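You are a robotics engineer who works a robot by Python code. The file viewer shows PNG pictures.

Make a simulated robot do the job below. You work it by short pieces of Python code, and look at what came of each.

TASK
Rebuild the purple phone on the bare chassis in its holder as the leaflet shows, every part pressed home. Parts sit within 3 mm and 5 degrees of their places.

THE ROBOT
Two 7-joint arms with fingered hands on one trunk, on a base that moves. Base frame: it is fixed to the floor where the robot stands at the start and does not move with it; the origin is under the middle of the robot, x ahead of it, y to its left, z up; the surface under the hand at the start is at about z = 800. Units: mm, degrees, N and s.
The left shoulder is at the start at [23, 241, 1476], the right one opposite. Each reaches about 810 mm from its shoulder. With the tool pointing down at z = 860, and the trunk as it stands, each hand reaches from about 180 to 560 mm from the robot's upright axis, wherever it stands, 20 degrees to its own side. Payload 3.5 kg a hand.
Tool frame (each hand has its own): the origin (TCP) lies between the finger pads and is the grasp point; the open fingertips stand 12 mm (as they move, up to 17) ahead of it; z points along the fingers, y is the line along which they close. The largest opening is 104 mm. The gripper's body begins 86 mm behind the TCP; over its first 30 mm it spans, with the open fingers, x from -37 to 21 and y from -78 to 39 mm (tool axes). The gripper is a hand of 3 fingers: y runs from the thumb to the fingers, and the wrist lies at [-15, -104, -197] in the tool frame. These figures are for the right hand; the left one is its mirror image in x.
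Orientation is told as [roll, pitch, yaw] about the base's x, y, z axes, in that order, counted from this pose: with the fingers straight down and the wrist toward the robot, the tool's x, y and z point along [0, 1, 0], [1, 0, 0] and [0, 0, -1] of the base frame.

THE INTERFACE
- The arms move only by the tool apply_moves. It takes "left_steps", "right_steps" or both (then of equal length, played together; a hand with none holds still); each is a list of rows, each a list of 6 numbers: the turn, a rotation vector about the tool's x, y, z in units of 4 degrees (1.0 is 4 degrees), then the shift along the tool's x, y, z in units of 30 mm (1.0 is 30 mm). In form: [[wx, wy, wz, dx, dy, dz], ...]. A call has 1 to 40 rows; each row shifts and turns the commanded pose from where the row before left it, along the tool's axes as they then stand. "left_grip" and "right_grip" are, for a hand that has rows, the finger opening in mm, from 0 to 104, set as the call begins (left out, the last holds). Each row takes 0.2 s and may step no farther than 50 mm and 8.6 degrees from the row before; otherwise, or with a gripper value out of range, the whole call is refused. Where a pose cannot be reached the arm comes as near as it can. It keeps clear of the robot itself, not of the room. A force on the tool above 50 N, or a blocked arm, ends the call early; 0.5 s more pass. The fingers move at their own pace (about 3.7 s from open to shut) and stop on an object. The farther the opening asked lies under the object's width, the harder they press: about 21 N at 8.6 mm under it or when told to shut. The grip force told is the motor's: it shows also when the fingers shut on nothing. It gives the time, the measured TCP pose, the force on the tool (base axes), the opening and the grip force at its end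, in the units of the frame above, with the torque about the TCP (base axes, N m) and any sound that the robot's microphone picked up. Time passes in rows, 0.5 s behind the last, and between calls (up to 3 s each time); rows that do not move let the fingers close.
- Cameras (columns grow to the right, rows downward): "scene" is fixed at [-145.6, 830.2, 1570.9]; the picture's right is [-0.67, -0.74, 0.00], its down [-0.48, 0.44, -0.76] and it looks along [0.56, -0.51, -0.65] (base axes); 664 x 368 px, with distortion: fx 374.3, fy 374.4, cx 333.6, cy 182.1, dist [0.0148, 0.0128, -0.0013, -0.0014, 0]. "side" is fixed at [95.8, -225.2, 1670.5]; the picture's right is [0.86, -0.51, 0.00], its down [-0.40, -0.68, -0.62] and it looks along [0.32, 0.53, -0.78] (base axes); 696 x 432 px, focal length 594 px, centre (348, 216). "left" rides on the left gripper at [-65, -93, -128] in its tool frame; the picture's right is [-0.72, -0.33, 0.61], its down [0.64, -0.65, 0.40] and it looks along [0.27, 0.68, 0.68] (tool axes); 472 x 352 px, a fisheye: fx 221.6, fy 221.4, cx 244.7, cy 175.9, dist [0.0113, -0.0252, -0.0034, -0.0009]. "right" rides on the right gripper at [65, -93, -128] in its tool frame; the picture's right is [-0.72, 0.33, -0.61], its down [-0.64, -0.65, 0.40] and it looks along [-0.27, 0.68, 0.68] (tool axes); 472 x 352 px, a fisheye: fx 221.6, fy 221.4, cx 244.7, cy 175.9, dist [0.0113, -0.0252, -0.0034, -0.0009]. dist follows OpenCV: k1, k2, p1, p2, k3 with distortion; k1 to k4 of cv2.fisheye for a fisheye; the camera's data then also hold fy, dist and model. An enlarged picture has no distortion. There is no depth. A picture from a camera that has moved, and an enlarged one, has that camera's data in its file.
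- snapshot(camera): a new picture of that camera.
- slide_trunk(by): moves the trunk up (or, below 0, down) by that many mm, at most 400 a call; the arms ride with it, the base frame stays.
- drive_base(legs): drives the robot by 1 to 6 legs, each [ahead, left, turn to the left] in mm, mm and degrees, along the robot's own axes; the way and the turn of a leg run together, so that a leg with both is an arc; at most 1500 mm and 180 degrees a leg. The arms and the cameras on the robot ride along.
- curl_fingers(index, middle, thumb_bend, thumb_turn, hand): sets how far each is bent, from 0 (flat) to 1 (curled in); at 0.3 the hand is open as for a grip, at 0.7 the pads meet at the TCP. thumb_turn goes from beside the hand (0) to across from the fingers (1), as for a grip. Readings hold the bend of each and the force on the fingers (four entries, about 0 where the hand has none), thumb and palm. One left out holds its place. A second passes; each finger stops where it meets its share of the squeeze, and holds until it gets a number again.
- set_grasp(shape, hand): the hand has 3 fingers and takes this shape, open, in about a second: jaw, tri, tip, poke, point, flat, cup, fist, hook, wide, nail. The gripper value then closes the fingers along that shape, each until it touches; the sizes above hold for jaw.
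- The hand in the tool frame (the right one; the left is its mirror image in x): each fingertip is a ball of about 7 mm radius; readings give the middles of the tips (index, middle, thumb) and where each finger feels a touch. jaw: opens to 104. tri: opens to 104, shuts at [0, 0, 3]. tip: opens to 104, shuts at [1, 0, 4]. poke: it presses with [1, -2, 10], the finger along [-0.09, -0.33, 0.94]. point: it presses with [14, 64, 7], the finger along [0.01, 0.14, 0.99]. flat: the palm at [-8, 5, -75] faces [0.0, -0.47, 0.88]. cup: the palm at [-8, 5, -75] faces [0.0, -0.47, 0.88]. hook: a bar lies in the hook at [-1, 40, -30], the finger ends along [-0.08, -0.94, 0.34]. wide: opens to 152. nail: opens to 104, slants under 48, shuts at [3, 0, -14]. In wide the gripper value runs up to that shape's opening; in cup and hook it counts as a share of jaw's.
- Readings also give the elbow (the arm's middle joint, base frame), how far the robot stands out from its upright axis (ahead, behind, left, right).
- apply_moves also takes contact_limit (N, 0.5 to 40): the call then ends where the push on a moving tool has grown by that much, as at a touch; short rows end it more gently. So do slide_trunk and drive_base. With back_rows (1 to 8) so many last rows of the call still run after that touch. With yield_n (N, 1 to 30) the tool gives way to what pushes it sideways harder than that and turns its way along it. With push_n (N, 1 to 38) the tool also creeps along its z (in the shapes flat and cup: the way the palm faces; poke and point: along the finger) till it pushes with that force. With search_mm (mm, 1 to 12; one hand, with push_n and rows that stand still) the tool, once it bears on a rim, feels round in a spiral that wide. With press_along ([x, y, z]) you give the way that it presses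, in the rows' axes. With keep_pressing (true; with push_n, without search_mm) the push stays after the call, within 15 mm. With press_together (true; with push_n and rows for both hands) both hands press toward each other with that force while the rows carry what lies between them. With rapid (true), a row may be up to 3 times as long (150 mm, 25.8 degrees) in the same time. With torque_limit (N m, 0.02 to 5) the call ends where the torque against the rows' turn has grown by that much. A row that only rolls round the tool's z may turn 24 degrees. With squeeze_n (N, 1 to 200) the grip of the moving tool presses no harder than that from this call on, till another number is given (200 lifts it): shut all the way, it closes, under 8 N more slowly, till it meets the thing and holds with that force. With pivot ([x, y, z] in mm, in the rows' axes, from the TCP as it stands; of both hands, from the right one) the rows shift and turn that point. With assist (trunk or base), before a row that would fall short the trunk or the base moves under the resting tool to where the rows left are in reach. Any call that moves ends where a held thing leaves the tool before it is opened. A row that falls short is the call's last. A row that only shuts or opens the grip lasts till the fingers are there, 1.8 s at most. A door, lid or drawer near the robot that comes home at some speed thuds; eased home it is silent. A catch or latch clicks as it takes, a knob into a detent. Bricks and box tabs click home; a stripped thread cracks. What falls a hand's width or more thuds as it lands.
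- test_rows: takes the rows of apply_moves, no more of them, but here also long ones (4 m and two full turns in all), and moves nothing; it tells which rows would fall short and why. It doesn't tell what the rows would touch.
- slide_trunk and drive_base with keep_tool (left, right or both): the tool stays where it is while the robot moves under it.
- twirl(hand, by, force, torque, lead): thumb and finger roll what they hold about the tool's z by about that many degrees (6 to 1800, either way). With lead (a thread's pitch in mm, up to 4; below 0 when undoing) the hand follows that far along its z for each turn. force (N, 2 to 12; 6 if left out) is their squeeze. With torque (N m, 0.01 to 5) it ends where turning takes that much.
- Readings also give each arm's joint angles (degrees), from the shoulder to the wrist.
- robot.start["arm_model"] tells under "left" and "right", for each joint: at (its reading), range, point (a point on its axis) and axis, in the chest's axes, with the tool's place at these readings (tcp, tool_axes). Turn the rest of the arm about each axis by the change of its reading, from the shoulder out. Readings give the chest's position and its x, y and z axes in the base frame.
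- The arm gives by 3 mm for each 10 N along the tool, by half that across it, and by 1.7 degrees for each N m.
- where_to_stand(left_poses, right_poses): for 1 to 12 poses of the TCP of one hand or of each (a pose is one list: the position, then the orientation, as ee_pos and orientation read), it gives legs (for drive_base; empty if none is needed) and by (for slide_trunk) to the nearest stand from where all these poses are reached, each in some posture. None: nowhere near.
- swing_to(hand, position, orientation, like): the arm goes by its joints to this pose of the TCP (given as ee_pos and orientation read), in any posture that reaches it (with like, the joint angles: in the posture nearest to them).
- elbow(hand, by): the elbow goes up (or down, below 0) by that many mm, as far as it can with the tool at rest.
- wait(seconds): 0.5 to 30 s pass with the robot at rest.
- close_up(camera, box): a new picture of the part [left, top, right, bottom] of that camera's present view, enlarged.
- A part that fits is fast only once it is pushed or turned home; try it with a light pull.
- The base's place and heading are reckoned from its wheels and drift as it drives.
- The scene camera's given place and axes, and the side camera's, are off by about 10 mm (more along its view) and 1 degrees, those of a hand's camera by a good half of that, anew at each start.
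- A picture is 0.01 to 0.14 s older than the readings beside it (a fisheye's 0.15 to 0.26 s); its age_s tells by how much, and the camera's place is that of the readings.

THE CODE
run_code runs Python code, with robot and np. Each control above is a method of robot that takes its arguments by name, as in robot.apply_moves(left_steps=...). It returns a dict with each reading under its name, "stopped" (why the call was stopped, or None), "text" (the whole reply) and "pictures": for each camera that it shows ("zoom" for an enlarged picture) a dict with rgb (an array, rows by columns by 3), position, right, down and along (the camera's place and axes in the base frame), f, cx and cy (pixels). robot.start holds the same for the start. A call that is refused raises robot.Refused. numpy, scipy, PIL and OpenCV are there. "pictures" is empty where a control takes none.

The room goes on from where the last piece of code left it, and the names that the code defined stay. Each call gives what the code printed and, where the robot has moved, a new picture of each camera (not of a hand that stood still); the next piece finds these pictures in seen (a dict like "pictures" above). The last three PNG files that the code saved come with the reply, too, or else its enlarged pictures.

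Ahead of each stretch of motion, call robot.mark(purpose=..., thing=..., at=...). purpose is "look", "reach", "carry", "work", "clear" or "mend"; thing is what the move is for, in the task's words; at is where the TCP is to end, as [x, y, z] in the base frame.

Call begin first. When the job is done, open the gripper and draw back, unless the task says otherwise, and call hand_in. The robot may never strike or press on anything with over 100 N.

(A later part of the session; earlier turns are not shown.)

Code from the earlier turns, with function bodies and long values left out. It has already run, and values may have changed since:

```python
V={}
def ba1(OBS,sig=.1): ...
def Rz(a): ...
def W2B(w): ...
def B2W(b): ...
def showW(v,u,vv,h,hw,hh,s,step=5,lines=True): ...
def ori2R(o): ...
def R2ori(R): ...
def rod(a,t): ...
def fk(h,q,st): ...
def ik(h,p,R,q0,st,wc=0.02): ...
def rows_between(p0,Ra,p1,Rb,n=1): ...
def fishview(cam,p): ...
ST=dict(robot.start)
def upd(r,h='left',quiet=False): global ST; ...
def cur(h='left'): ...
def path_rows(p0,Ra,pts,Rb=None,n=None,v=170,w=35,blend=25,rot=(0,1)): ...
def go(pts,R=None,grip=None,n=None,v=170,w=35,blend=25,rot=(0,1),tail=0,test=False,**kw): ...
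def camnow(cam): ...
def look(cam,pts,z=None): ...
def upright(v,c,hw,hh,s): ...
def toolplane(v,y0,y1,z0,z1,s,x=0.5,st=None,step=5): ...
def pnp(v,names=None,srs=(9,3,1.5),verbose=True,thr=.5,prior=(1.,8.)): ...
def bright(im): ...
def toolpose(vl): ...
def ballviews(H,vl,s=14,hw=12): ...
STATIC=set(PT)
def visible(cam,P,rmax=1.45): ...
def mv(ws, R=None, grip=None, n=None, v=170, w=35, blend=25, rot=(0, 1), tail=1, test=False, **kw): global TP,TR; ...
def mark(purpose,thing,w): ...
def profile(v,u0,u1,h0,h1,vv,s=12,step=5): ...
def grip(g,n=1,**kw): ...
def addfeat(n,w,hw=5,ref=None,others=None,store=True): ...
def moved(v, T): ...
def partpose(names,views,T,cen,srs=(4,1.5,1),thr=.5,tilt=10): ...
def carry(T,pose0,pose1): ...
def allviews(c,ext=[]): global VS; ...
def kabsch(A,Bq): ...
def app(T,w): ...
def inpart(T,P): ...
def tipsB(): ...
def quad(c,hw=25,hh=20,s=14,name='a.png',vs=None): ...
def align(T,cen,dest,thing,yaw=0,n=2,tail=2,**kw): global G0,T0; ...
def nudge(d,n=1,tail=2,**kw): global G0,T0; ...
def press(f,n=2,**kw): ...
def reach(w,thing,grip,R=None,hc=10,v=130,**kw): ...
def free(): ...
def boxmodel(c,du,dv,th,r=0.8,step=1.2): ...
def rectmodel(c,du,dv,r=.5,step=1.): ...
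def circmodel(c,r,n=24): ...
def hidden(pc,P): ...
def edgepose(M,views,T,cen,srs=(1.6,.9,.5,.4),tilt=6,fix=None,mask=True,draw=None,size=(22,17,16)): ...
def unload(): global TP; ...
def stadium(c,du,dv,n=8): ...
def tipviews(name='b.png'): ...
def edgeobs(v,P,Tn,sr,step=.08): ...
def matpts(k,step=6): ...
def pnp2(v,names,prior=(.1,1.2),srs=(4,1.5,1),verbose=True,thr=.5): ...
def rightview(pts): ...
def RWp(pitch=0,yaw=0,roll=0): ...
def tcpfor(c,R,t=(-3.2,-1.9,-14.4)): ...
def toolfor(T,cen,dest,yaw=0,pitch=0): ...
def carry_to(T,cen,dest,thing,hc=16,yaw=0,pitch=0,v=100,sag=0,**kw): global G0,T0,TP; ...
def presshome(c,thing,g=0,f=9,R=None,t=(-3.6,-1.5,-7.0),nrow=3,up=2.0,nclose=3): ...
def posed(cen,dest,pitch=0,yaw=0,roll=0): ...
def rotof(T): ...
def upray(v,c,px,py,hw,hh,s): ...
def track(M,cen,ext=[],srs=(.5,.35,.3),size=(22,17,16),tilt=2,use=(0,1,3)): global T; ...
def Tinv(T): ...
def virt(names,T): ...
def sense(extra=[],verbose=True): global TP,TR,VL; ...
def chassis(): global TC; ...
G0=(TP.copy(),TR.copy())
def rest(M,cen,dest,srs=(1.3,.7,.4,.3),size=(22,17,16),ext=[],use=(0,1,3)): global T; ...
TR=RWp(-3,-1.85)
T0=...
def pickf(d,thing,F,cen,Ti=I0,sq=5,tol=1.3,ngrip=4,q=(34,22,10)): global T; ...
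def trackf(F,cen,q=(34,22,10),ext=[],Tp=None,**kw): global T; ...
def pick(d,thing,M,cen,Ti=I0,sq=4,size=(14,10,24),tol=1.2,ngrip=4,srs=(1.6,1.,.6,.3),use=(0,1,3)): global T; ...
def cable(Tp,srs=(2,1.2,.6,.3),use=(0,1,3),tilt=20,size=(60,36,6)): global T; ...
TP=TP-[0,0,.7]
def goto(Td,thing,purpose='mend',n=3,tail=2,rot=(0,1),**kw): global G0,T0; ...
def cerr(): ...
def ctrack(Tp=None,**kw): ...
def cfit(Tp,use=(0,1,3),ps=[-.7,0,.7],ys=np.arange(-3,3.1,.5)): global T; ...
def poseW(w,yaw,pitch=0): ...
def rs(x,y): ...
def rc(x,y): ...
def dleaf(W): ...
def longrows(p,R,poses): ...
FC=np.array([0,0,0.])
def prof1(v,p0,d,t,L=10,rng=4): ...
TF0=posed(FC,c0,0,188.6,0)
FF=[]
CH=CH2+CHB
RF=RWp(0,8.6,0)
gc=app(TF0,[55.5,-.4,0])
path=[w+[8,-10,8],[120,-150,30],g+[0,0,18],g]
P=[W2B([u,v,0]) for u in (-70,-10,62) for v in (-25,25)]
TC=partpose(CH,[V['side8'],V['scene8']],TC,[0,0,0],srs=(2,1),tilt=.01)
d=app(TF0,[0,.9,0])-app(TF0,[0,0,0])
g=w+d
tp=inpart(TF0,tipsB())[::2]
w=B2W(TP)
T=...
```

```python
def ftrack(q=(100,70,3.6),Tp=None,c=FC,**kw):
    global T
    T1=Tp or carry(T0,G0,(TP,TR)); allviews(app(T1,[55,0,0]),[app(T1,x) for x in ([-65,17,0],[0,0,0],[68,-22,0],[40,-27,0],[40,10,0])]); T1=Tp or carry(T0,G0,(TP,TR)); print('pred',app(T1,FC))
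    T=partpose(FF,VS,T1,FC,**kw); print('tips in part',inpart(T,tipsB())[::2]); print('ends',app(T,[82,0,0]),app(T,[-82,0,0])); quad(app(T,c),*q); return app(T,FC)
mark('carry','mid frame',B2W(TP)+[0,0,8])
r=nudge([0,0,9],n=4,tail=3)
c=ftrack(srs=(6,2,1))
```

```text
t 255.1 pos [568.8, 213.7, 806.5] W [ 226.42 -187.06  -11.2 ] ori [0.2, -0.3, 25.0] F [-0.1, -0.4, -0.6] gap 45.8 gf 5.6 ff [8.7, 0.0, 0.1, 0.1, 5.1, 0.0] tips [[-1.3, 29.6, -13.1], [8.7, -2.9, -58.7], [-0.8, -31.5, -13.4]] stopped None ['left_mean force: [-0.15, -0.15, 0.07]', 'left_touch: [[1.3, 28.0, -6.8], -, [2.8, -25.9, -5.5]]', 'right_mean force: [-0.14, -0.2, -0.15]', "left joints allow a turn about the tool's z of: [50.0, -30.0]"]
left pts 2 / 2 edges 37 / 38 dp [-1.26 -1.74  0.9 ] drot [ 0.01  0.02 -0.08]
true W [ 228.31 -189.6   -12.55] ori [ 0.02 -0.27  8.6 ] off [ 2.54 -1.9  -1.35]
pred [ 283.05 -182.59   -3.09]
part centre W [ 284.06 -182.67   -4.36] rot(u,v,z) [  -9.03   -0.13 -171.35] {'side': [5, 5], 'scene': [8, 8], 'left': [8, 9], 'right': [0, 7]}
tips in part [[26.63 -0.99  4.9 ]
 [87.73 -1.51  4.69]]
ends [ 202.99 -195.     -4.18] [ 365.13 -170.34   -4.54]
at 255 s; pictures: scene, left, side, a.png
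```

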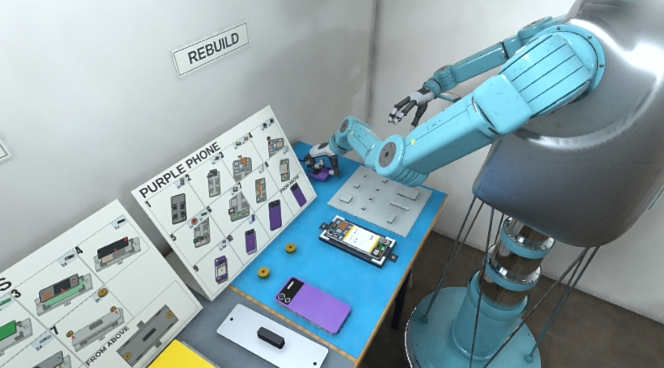

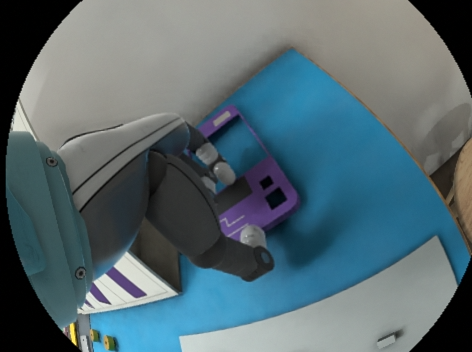

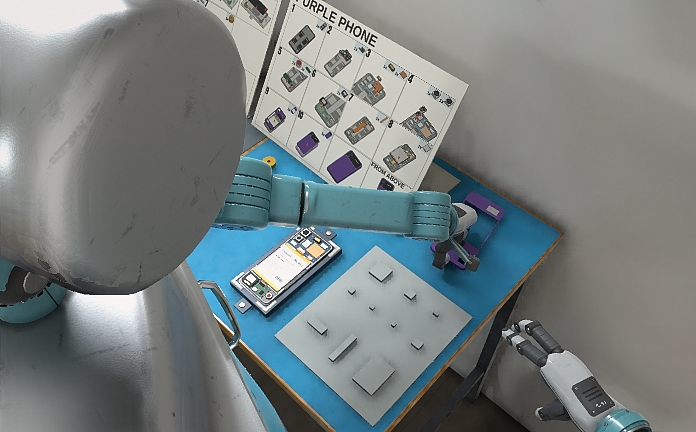

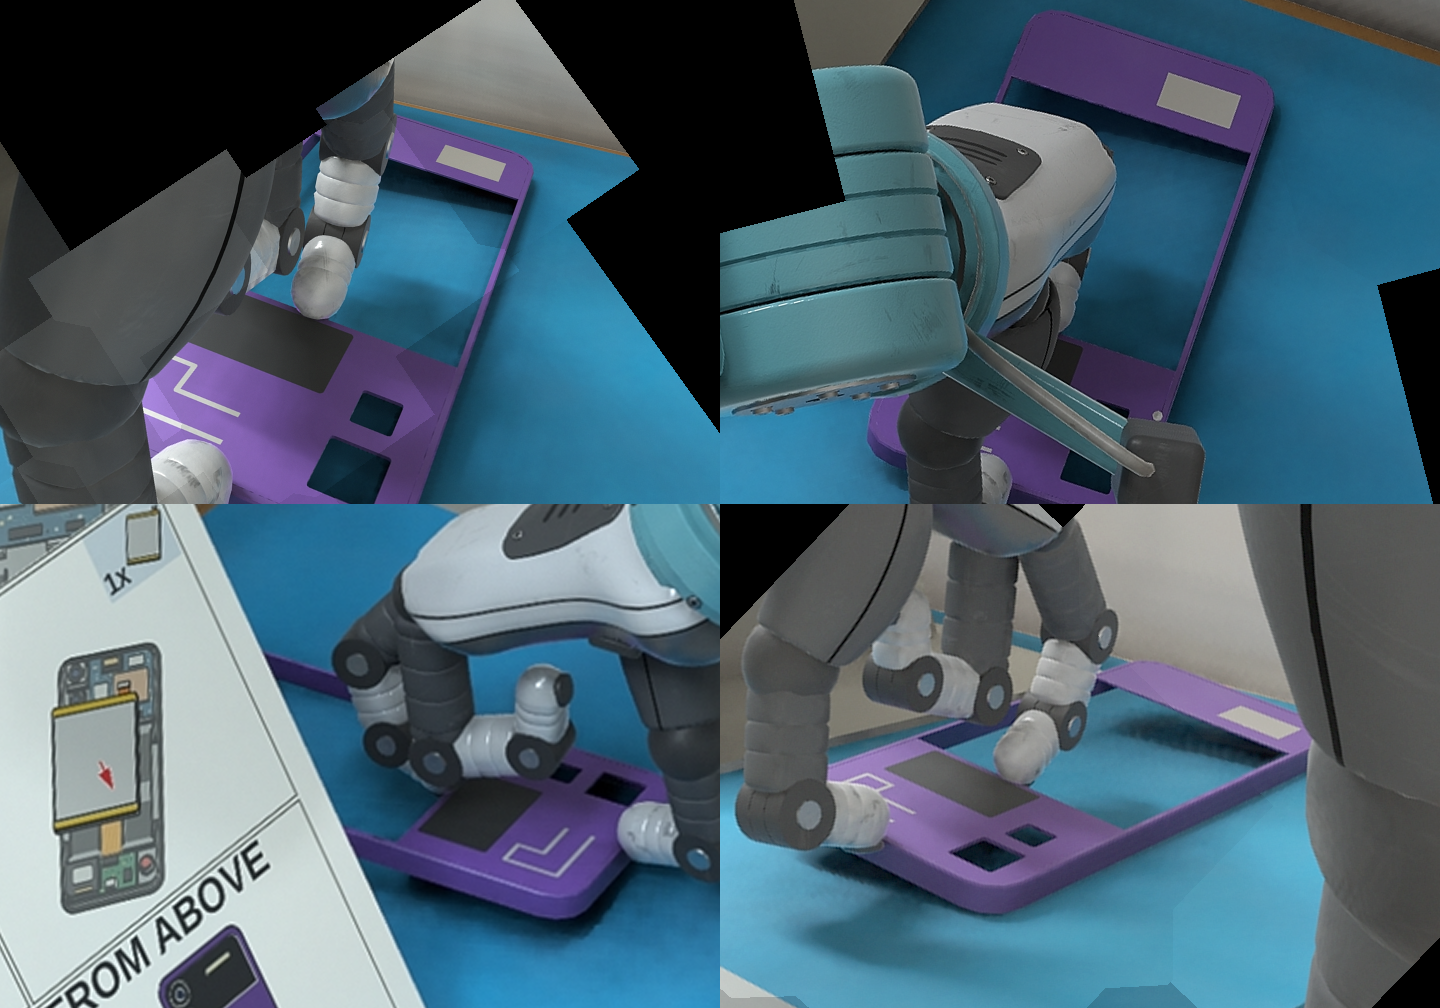

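```python
c=app(T,[55.5,0,0])
r=goto(posed([55.5,0,0],[c[0]-6,c[1],18],0,186,0),'mid frame','carry',n=5,rot=(0,.7))
c=ftrack(srs=(8,3,1.5,1))
```

```text
t 256.0 pos [566.3, 211.6, 818.8] W [ 223.42 -188.35    1.1 ] ori [-7.4, -0.3, 22.7] F [0.1, 0.3, 0.5] gap 33.0 gf 0.2 ff [0.1, 0.0, 0.0, 0.0, 0.1, 0.1] tips [[-2.1, 21.7, -13.6], [9.0, -4.6, -50.7], [-1.5, -23.9, -14.2]] stopped stopped in row 3 (left hand): the held thing left the tool; the commanded pose is now the measured one ["left joints allow a turn about the tool's z of: [40.0, -60.0]", 'stopped in row 3 (left hand): the held thing left the tool; the commanded pose is now the measured one']
left pts 1 / 1 edges 40 / 40 dp [-3.76 -0.37 -0.47] drot [-0.02  0.01  0.03]
true W [ 224.47 -190.73    1.21] ori [-7.44 -0.21  6.31] off [ 1.69 -1.98  0.11]
pred [ 280.35 -185.      9.47]
part centre W [ 276.63 -187.01    6.  ] rot(u,v,z) [  -1.27   -1.2  -172.4 ] {'side': [5, 5], 'scene': [0, 0], 'left': [1, 1], 'right': [0, 0]}
tips in part [[30.73 -2.59  8.35]
 [76.31 -4.27  7.71]]
ends [ 195.37 -197.85    7.72] [ 357.89 -176.17    4.28]
at 257 s; pictures: scene, left, side, a.png
```

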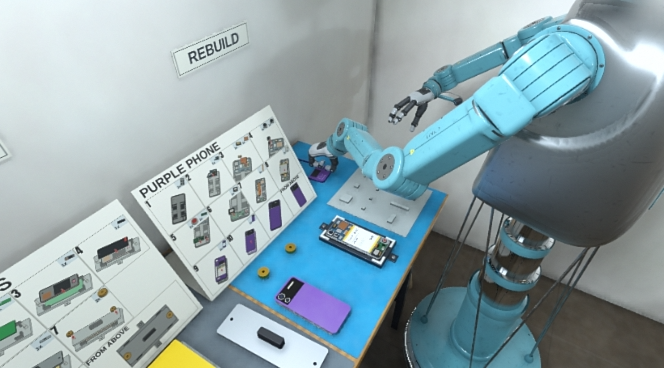

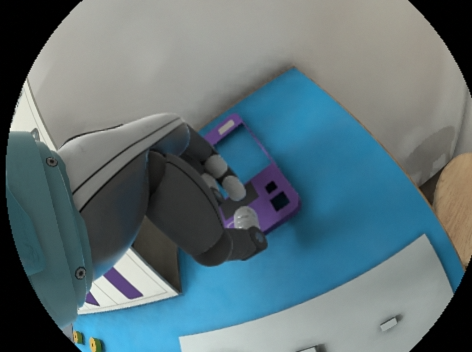

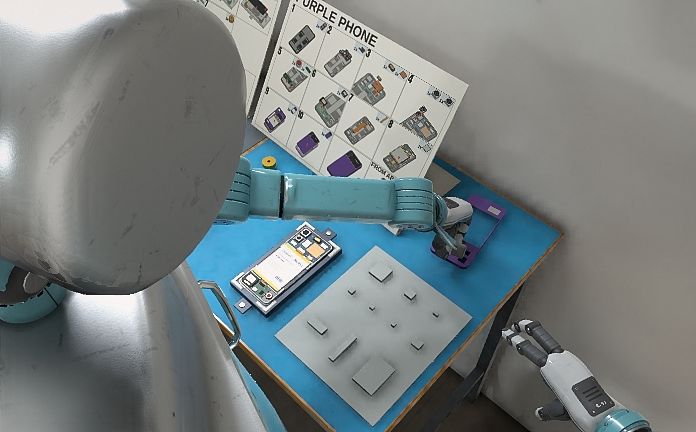

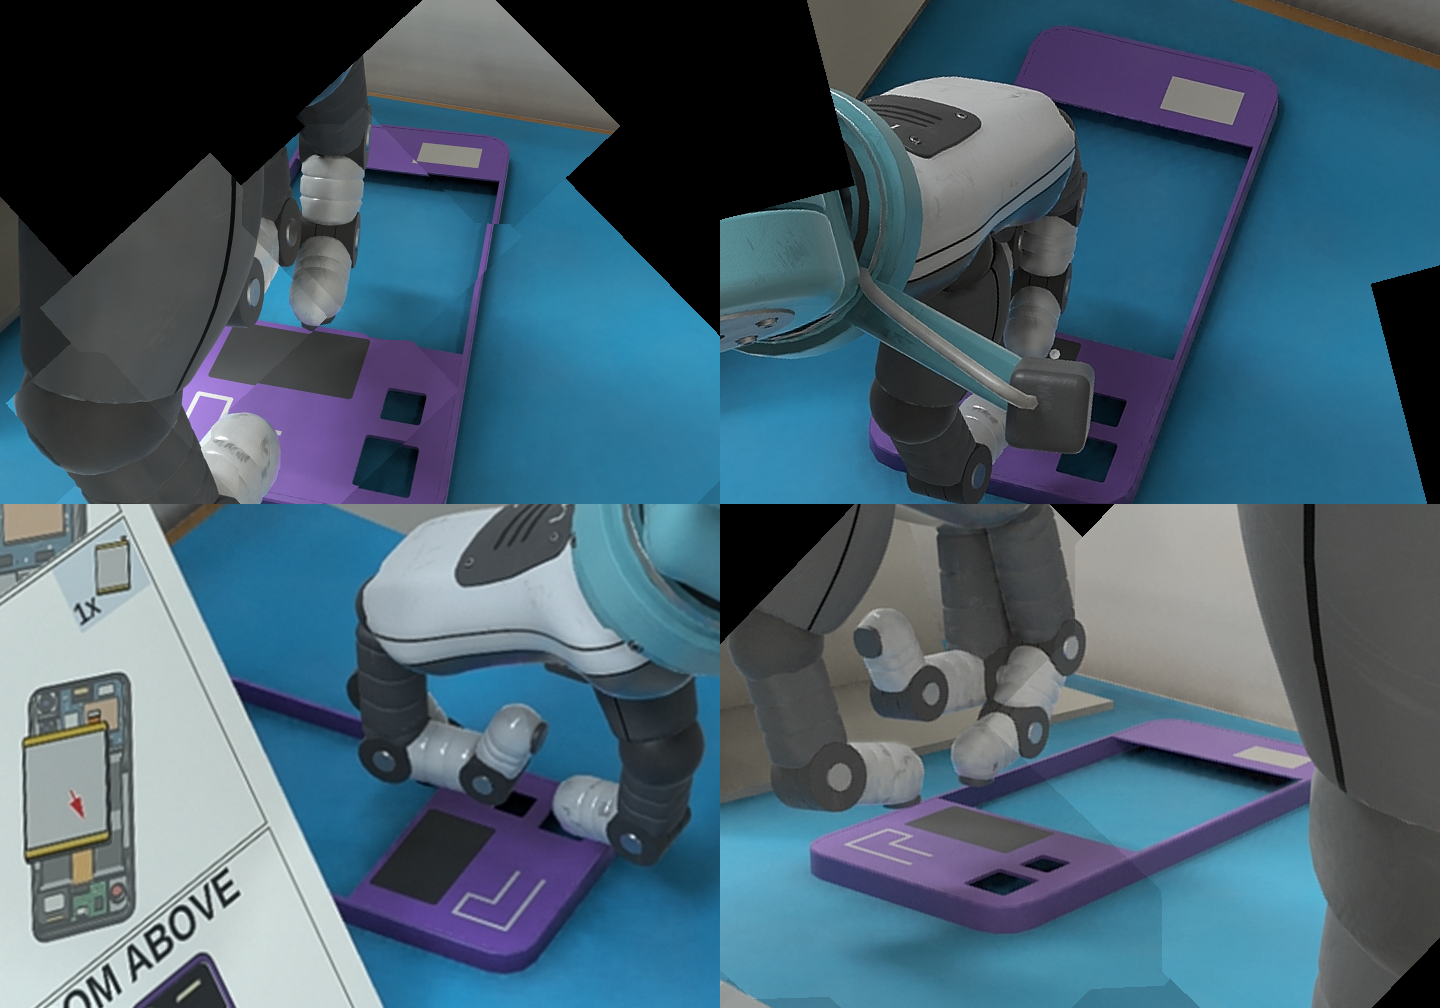

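```python
upd(robot.wait(seconds=.5))
c=ftrack(Tp=TF0,srs=(8,3,1.5,1)); TF1=T
```

```text
t 257.6 pos [566.2, 211.5, 818.8] W [ 223.3  -188.42    1.1 ] ori [-7.4, -0.2, 22.8] F [0.1, -0.3, -0.1] gap 0.1 gf 2.1 ff [0.0, 0.1, 0.0, 0.1, 0.0, 0.0] tips [[-3.4, 3.6, -12.4], [9.0, -3.9, -47.1], [-3.1, -7.8, -14.3]] stopped None ['left_mean force: [0.34, 0.14, 0.06]', 'right_mean force: [-0.16, 0.24, -0.13]']
left pts 2 / 2 edges 41 / 41 dp [-3.76 -0.36 -0.44] drot [-0.02  0.01  0.  ]
true W [ 224.51 -190.82    1.28] ori [-7.38 -0.15  6.34] off [ 1.84 -1.95  0.18]
pred [ 283.21 -182.69   -9.95]
part centre W [ 288.41 -181.98  -10.2 ] rot(u,v,z) [  -0.27    0.11 -172.36] {'side': [5, 5], 'scene': [9, 9], 'left': [4, 6], 'right': [9, 13]}
tips in part [[60.94  2.01 24.34]
 [72.33  1.2  26.17]]
ends [ 207.14 -192.88  -10.35] [ 369.68 -171.07  -10.04]
at 258 s; pictures: scene, left, side, a.png
```

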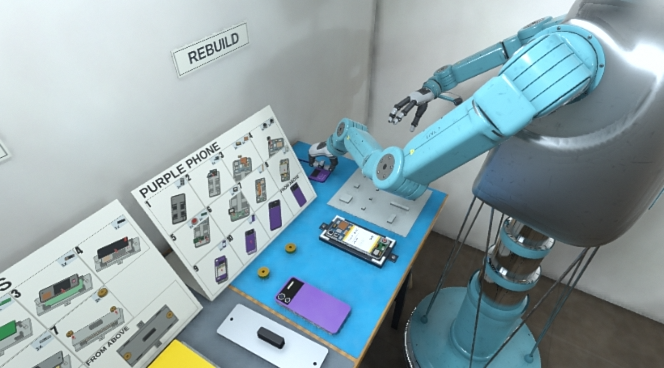

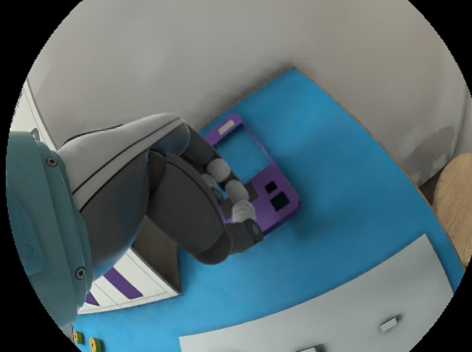

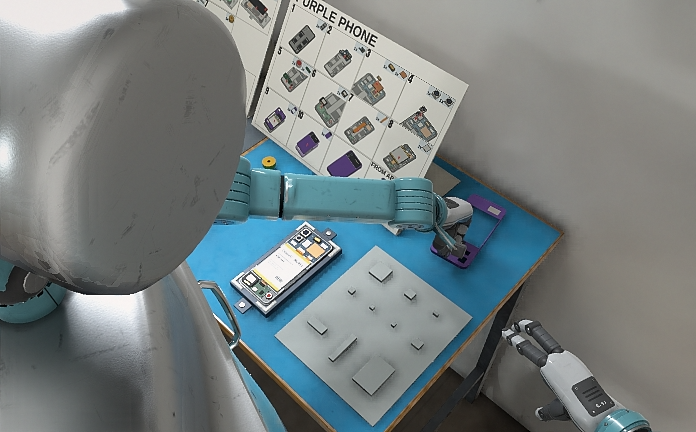

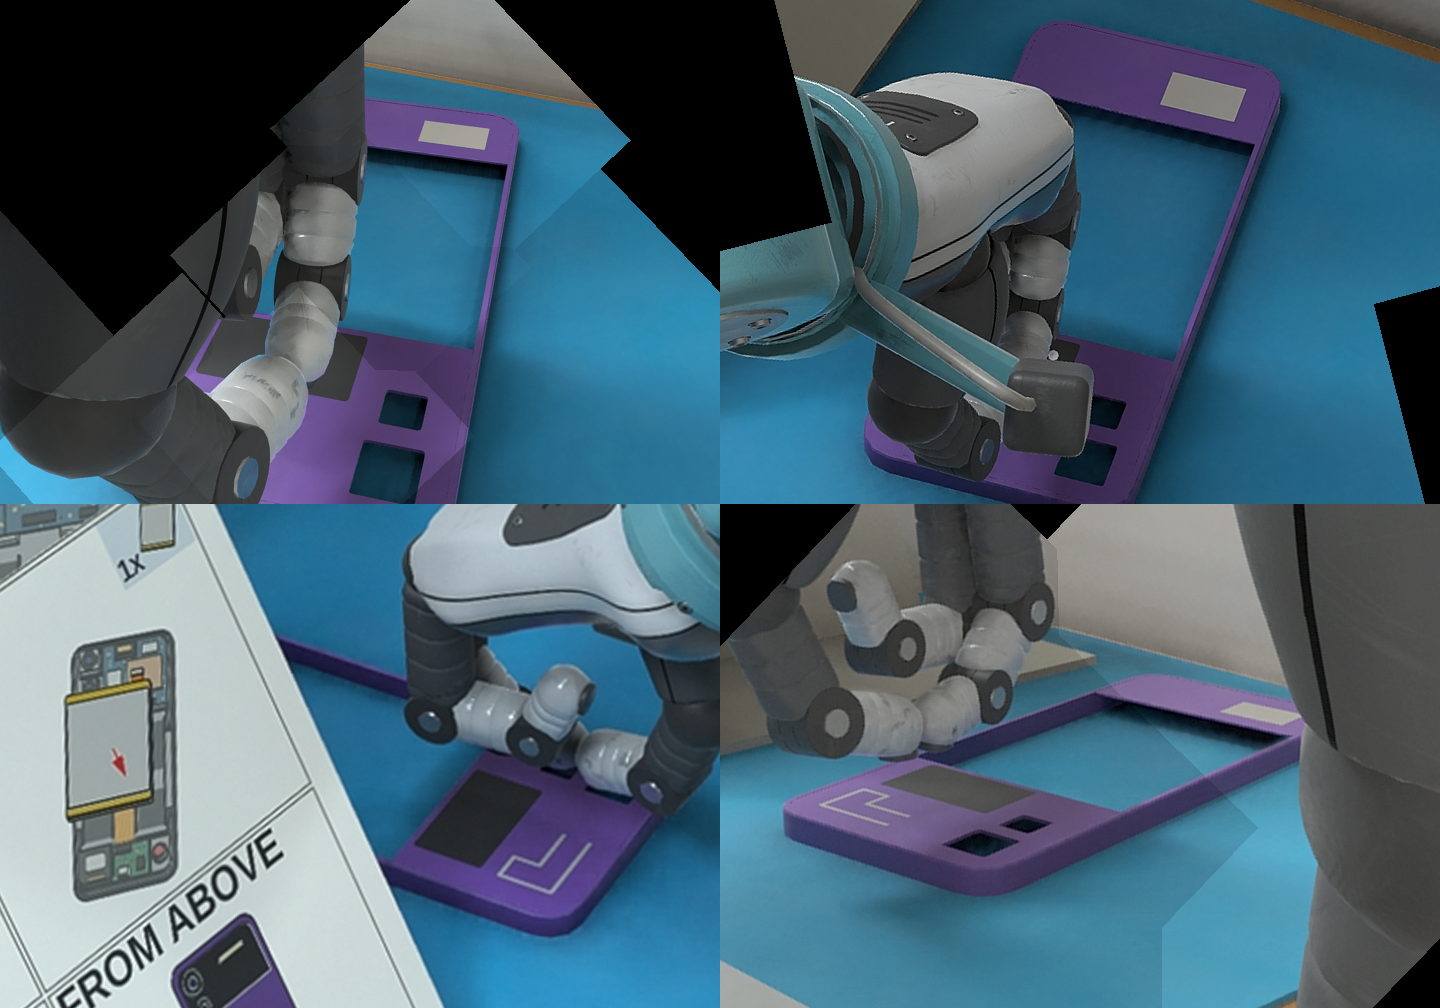

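```python
TF1=partpose(FF,VS[1:3],posed(FC,[288.3,-182,-9.95],0,187.64,0),FC,tilt=.01)
XF=virt(FF,TF1); STATIC|=set(XF)
RF=RWp(0,7.64,-9); gc=app(TF1,[55.5,-.3,0])
g=tcpfor(gc+[0,0,5.2],RF,(-.8,-.7,-10.5)); w=B2W(TP); print(g)
mark('mend','mid frame',g)
r=mv([g+[0,0,13]],RF,n=9,tail=0,grip=54,squeeze_n=2)
if r['stopped'] is None and r['left_finger_gap']>52:
    r=mv([g],RF,n=3,tail=2)
allviews(gc,[app(TF1,[-60,15,0])]); print(inpart(TF1,tipsB())[::2]); quad(gc,55,40,6.5)
```

```text
part centre W [ 288.43 -182.12  -10.33] rot(u,v,z) [  -0.      0.   -172.37] {'side': [4, 5], 'scene': [9, 9], 'left': [0, 0], 'right': [0, 0]}
[ 234.19 -189.95  -15.63]
t 259.7 pos [576.9, 216.7, 815.3] W [ 235.04 -186.5    -2.4 ] ori [-8.8, -0.3, 23.8] F [-0.4, -0.1, 0.3] gap 54.1 gf 0.0 ff [0.0, 0.0, 0.1, 0.0, 0.1, 0.0] tips [[0.1, 34.3, -9.1], [9.0, -3.9, -47.1], [-0.5, -35.5, -10.0]] stopped None ["left joints allow a turn about the tool's z of: [40.0, -50.0]"]
t 260.8 pos [573.9, 214.0, 802.6] W [ 231.39 -188.23  -15.1 ] ori [-8.8, -0.3, 23.8] F [0.1, 0.3, -0.2] gap 54.1 gf 0.1 ff [0.0, 0.0, 0.0, 0.0, 0.1, 0.0] tips [[0.1, 34.3, -9.1], [9.0, -3.9, -47.1], [-0.5, -35.5, -10.0]] stopped None ['left_mean force: [0.14, 0.25, -0.45]', 'right_mean force: [-0.35, 0.51, -0.27]', "left joints allow a turn about the tool's z of: [30.0, -50.0]"]
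left pts 6 / 6 edges 34 / 34 dp [-4.1  -3.47 -2.83] drot [ 0.51 -0.61 -0.05]
true W [ 233.36 -191.28  -15.5 ] ori [-8.65 -0.94  7.36] off [ 2.76 -2.36 -0.4 ]
[[21.65  0.46  4.37]
 [91.45  0.58  4.21]]
at 261 s; pictures: scene, left, side, a.png
```

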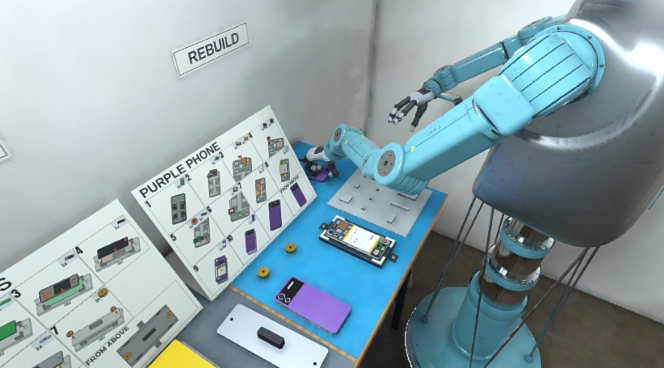

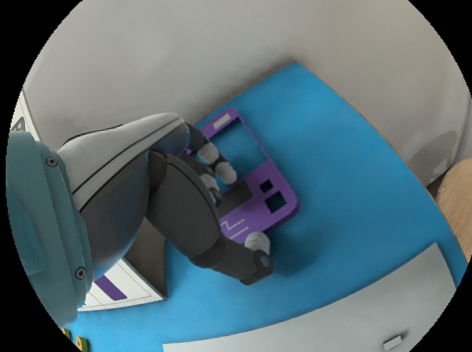

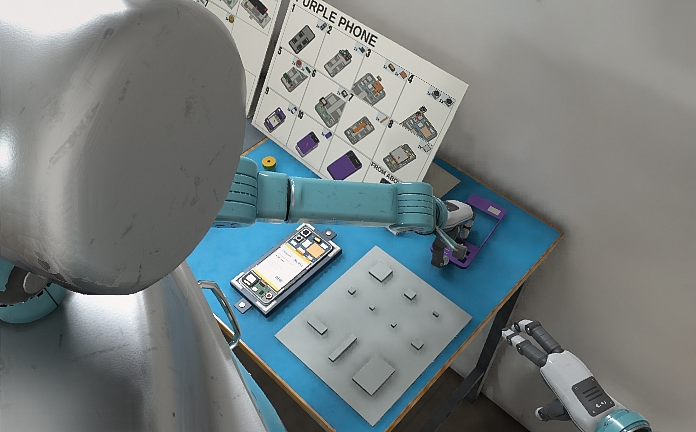

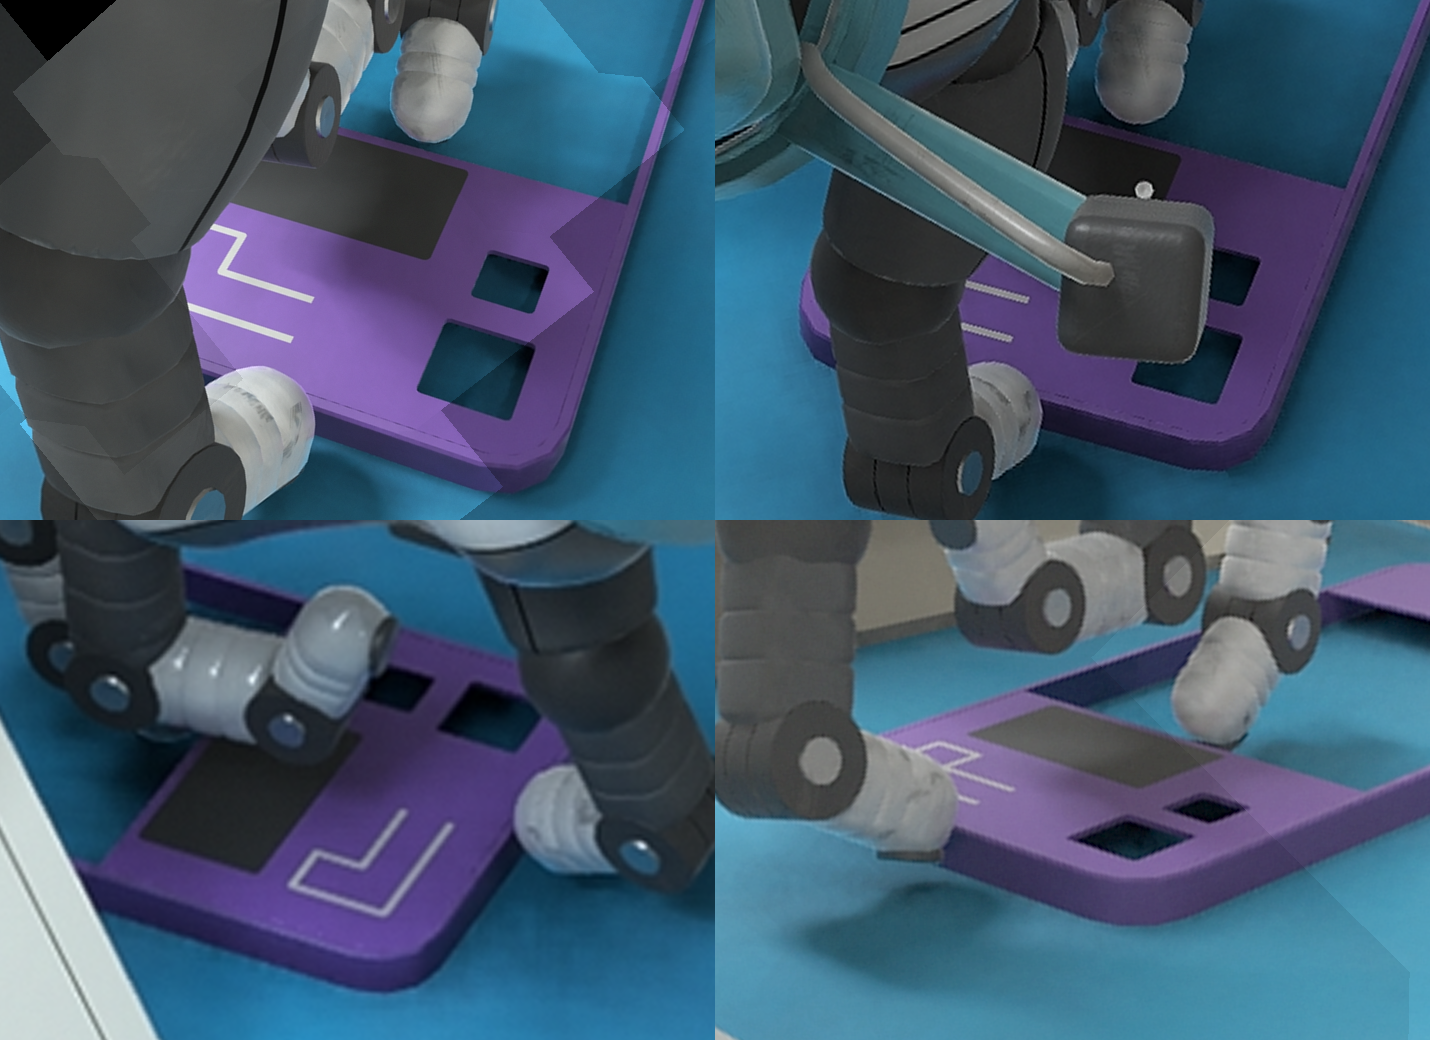

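```python
w=B2W(TP); d=app(TF1,[-1.0,-.9,0])-app(TF1,[0,0,0]); g=w+d; g[2]=-18.5
mark('mend','mid frame',g-[0,0,2.7])
r=mv([g],n=2,tail=2)
sense([W2B(gc)]); tp=inpart(TF1,tipsB())[::2]; print(tp)
w=B2W(TP)
if max(ST['left_finger forces'])<3 and abs(tp[:,0].mean()-55.5)<1.3 and abs(tp[:,1].mean()+.5)<1.6 and abs(w[2]+18.5)<1.2:
    STATIC-=set(XF)
    r=mv([[w[0],w[1],-21.2]],n=1,tail=7,grip=0,squeeze_n=2)
    allviews(gc,[app(TF1,[-60,15,0])]); T=partpose(FF,VS,TF1,FC); print(inpart(T,tipsB())[::2]); quad(gc,55,40,6.5)
```

```text
t 261.7 pos [575.7, 217.0, 799.2] W [ 233.97 -185.87  -18.5 ] ori [-8.8, -0.2, 23.8] F [0.4, -1.1, 1.9] gap 54.1 gf 0.0 ff [0.0, 0.1, 0.0, 0.0, 1.6, 0.0] tips [[0.1, 34.3, -9.1], [9.0, -3.9, -47.1], [-0.5, -35.5, -10.0]] stopped None ['left_mean force: [0.16, -0.27, 1.56]', 'left_touch: [-, -, [3.2, -31.7, -0.7]]', 'right_mean force: [-0.18, 0.28, -0.33]', "left joints allow a turn about the tool's z of: [30.0, -40.0]"]
left pts 9 / 9 edges 26 / 28 dp [-4.04 -2.17 -1.08] drot [-0.01 -0.25  0.12]
true W [ 234.97 -189.02  -19.41] ori [-9.03 -0.43  7.47] off [ 1.85 -2.73 -0.91]
[[19.67 -1.69  0.15]
 [89.48 -1.44  0.61]]
t 263.4 pos [576.2, 217.6, 797.4] W [ 234.62 -185.44  -20.3 ] ori [-8.8, -0.3, 23.8] F [0.2, -0.3, 1.1] gap 50.5 gf 2.6 ff [1.8, 0.0, 0.0, 0.0, 1.0, 0.0] tips [[0.2, 30.8, -11.7], [9.4, -3.7, -50.9], [0.2, -33.2, -13.1]] stopped None ['left_mean force: [0.48, 0.46, 1.26]', 'left_touch: [[-0.2, 27.2, -8.3], -, [0.8, -26.6, -9.3]]', 'right_mean force: [0.06, 0.08, -0.03]', "left joints allow a turn about the tool's z of: [30.0, -40.0]"]
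left pts 0 / 0 edges 28 / 29 dp [-2.7  -0.21 -0.06] drot [-0.01  0.02  0.08]
true W [ 234.37 -188.45  -19.86] ori [-8.9  -0.18  7.38] off [ 0.62 -2.96  0.44]
part centre W [ 289.4  -181.64  -10.28] rot(u,v,z) [  -0.3     0.09 -172.35] {'side': [1, 6], 'scene': [7, 7], 'left': [4, 6], 'right': [8, 8]}
[[24.67 -2.45  2.07]
 [88.67 -2.97  3.35]]
at 263 s; pictures: scene, left, side, a.png
```

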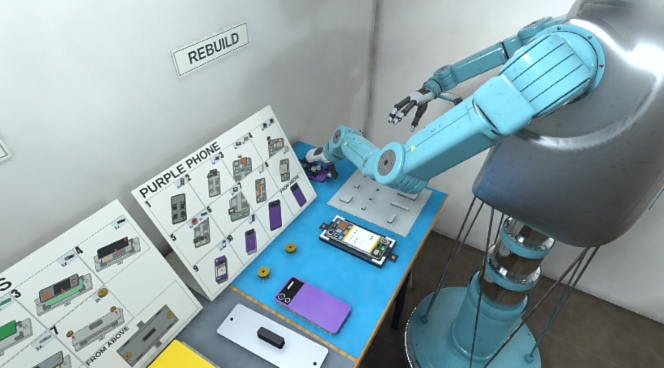

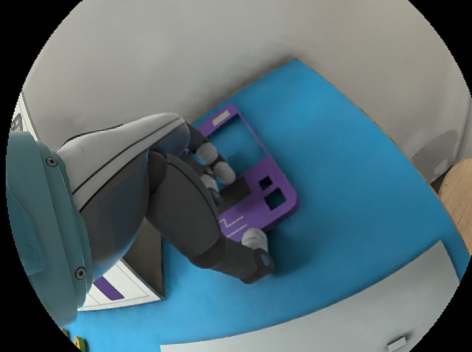

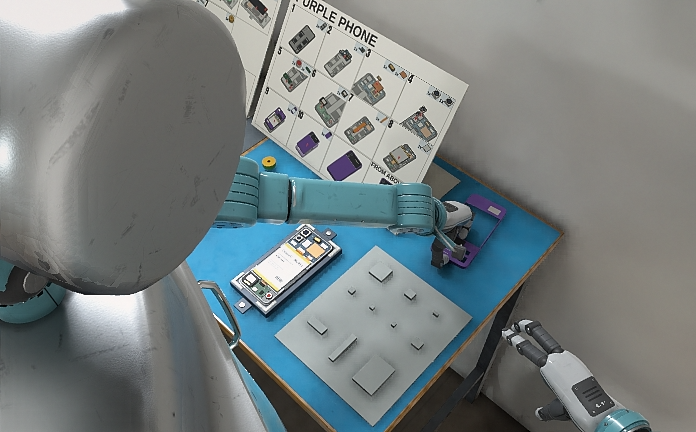

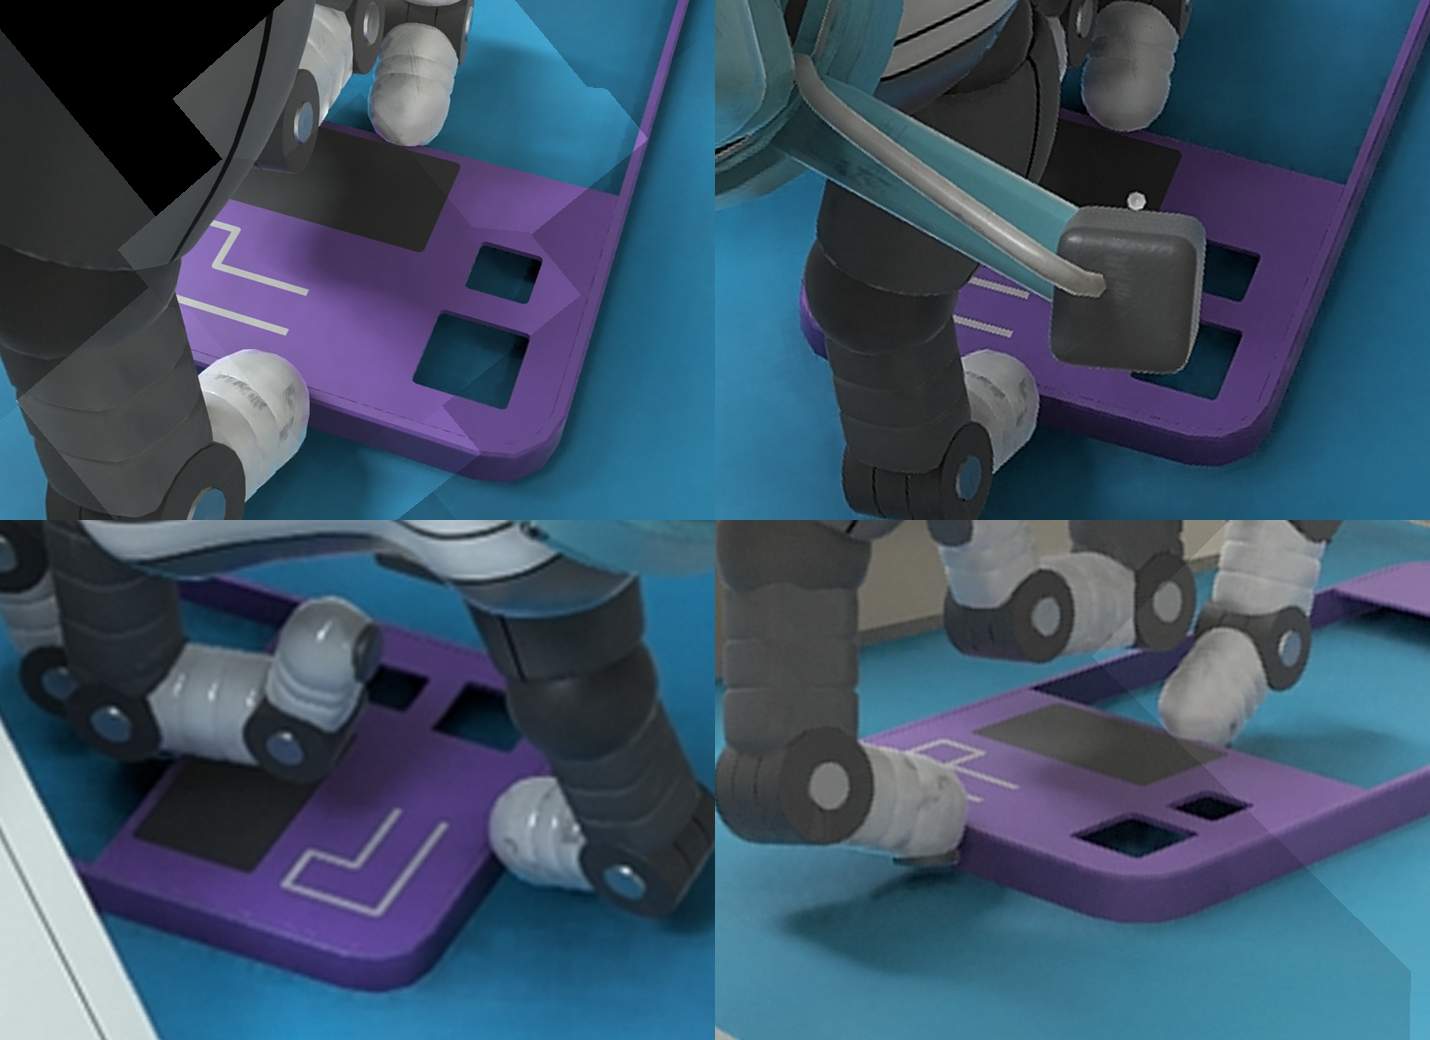

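```python
mark('carry','mid frame',B2W(TP)+[0,0,10])
r=nudge([0,0,11],n=5,tail=3)
c=ftrack(srs=(6,2,1))
```

```text
t 264.5 pos [575.7, 216.5, 804.9] W [ 233.83 -186.35  -12.8 ] ori [-8.8, -0.3, 23.8] F [-0.2, -0.5, 0.2] gap 42.4 gf 0.1 ff [0.0, 0.0, 0.1, 0.0, 0.0, 0.0] tips [[-0.3, 27.7, -12.6], [9.1, -4.5, -47.9], [-1.5, -28.4, -13.9]] stopped stopped in row 4 (left hand): the held thing left the tool; the commanded pose is now the measured one ["left joints allow a turn about the tool's z of: [30.0, -50.0]", 'stopped in row 4 (left hand): the held thing left the tool; the commanded pose is now the measured one']
left pts 1 / 1 edges 30 / 32 dp [-1.87 -1.76  0.15] drot [-0.02  0.02 -0.03]
true W [ 235.42 -189.76  -12.66] ori [-8.86 -0.27  7.4 ] off [ 2.5  -2.81  0.14]
pred [ 290.43 -182.94   -2.99]
part centre W [ 288.65 -184.6    -6.81] rot(u,v,z) [  11.6    -1.84 -174.9 ] {'side': [0, 0], 'scene': [4, 5], 'left': [2, 4], 'right': [0, 0]}
tips in part [[26.13 -1.11  6.29]
 [82.16  1.94  5.06]]
ends [ 207.01 -191.89   -4.18] [ 370.28 -177.31   -9.44]
at 266 s; pictures: scene, left, side, a.png
```

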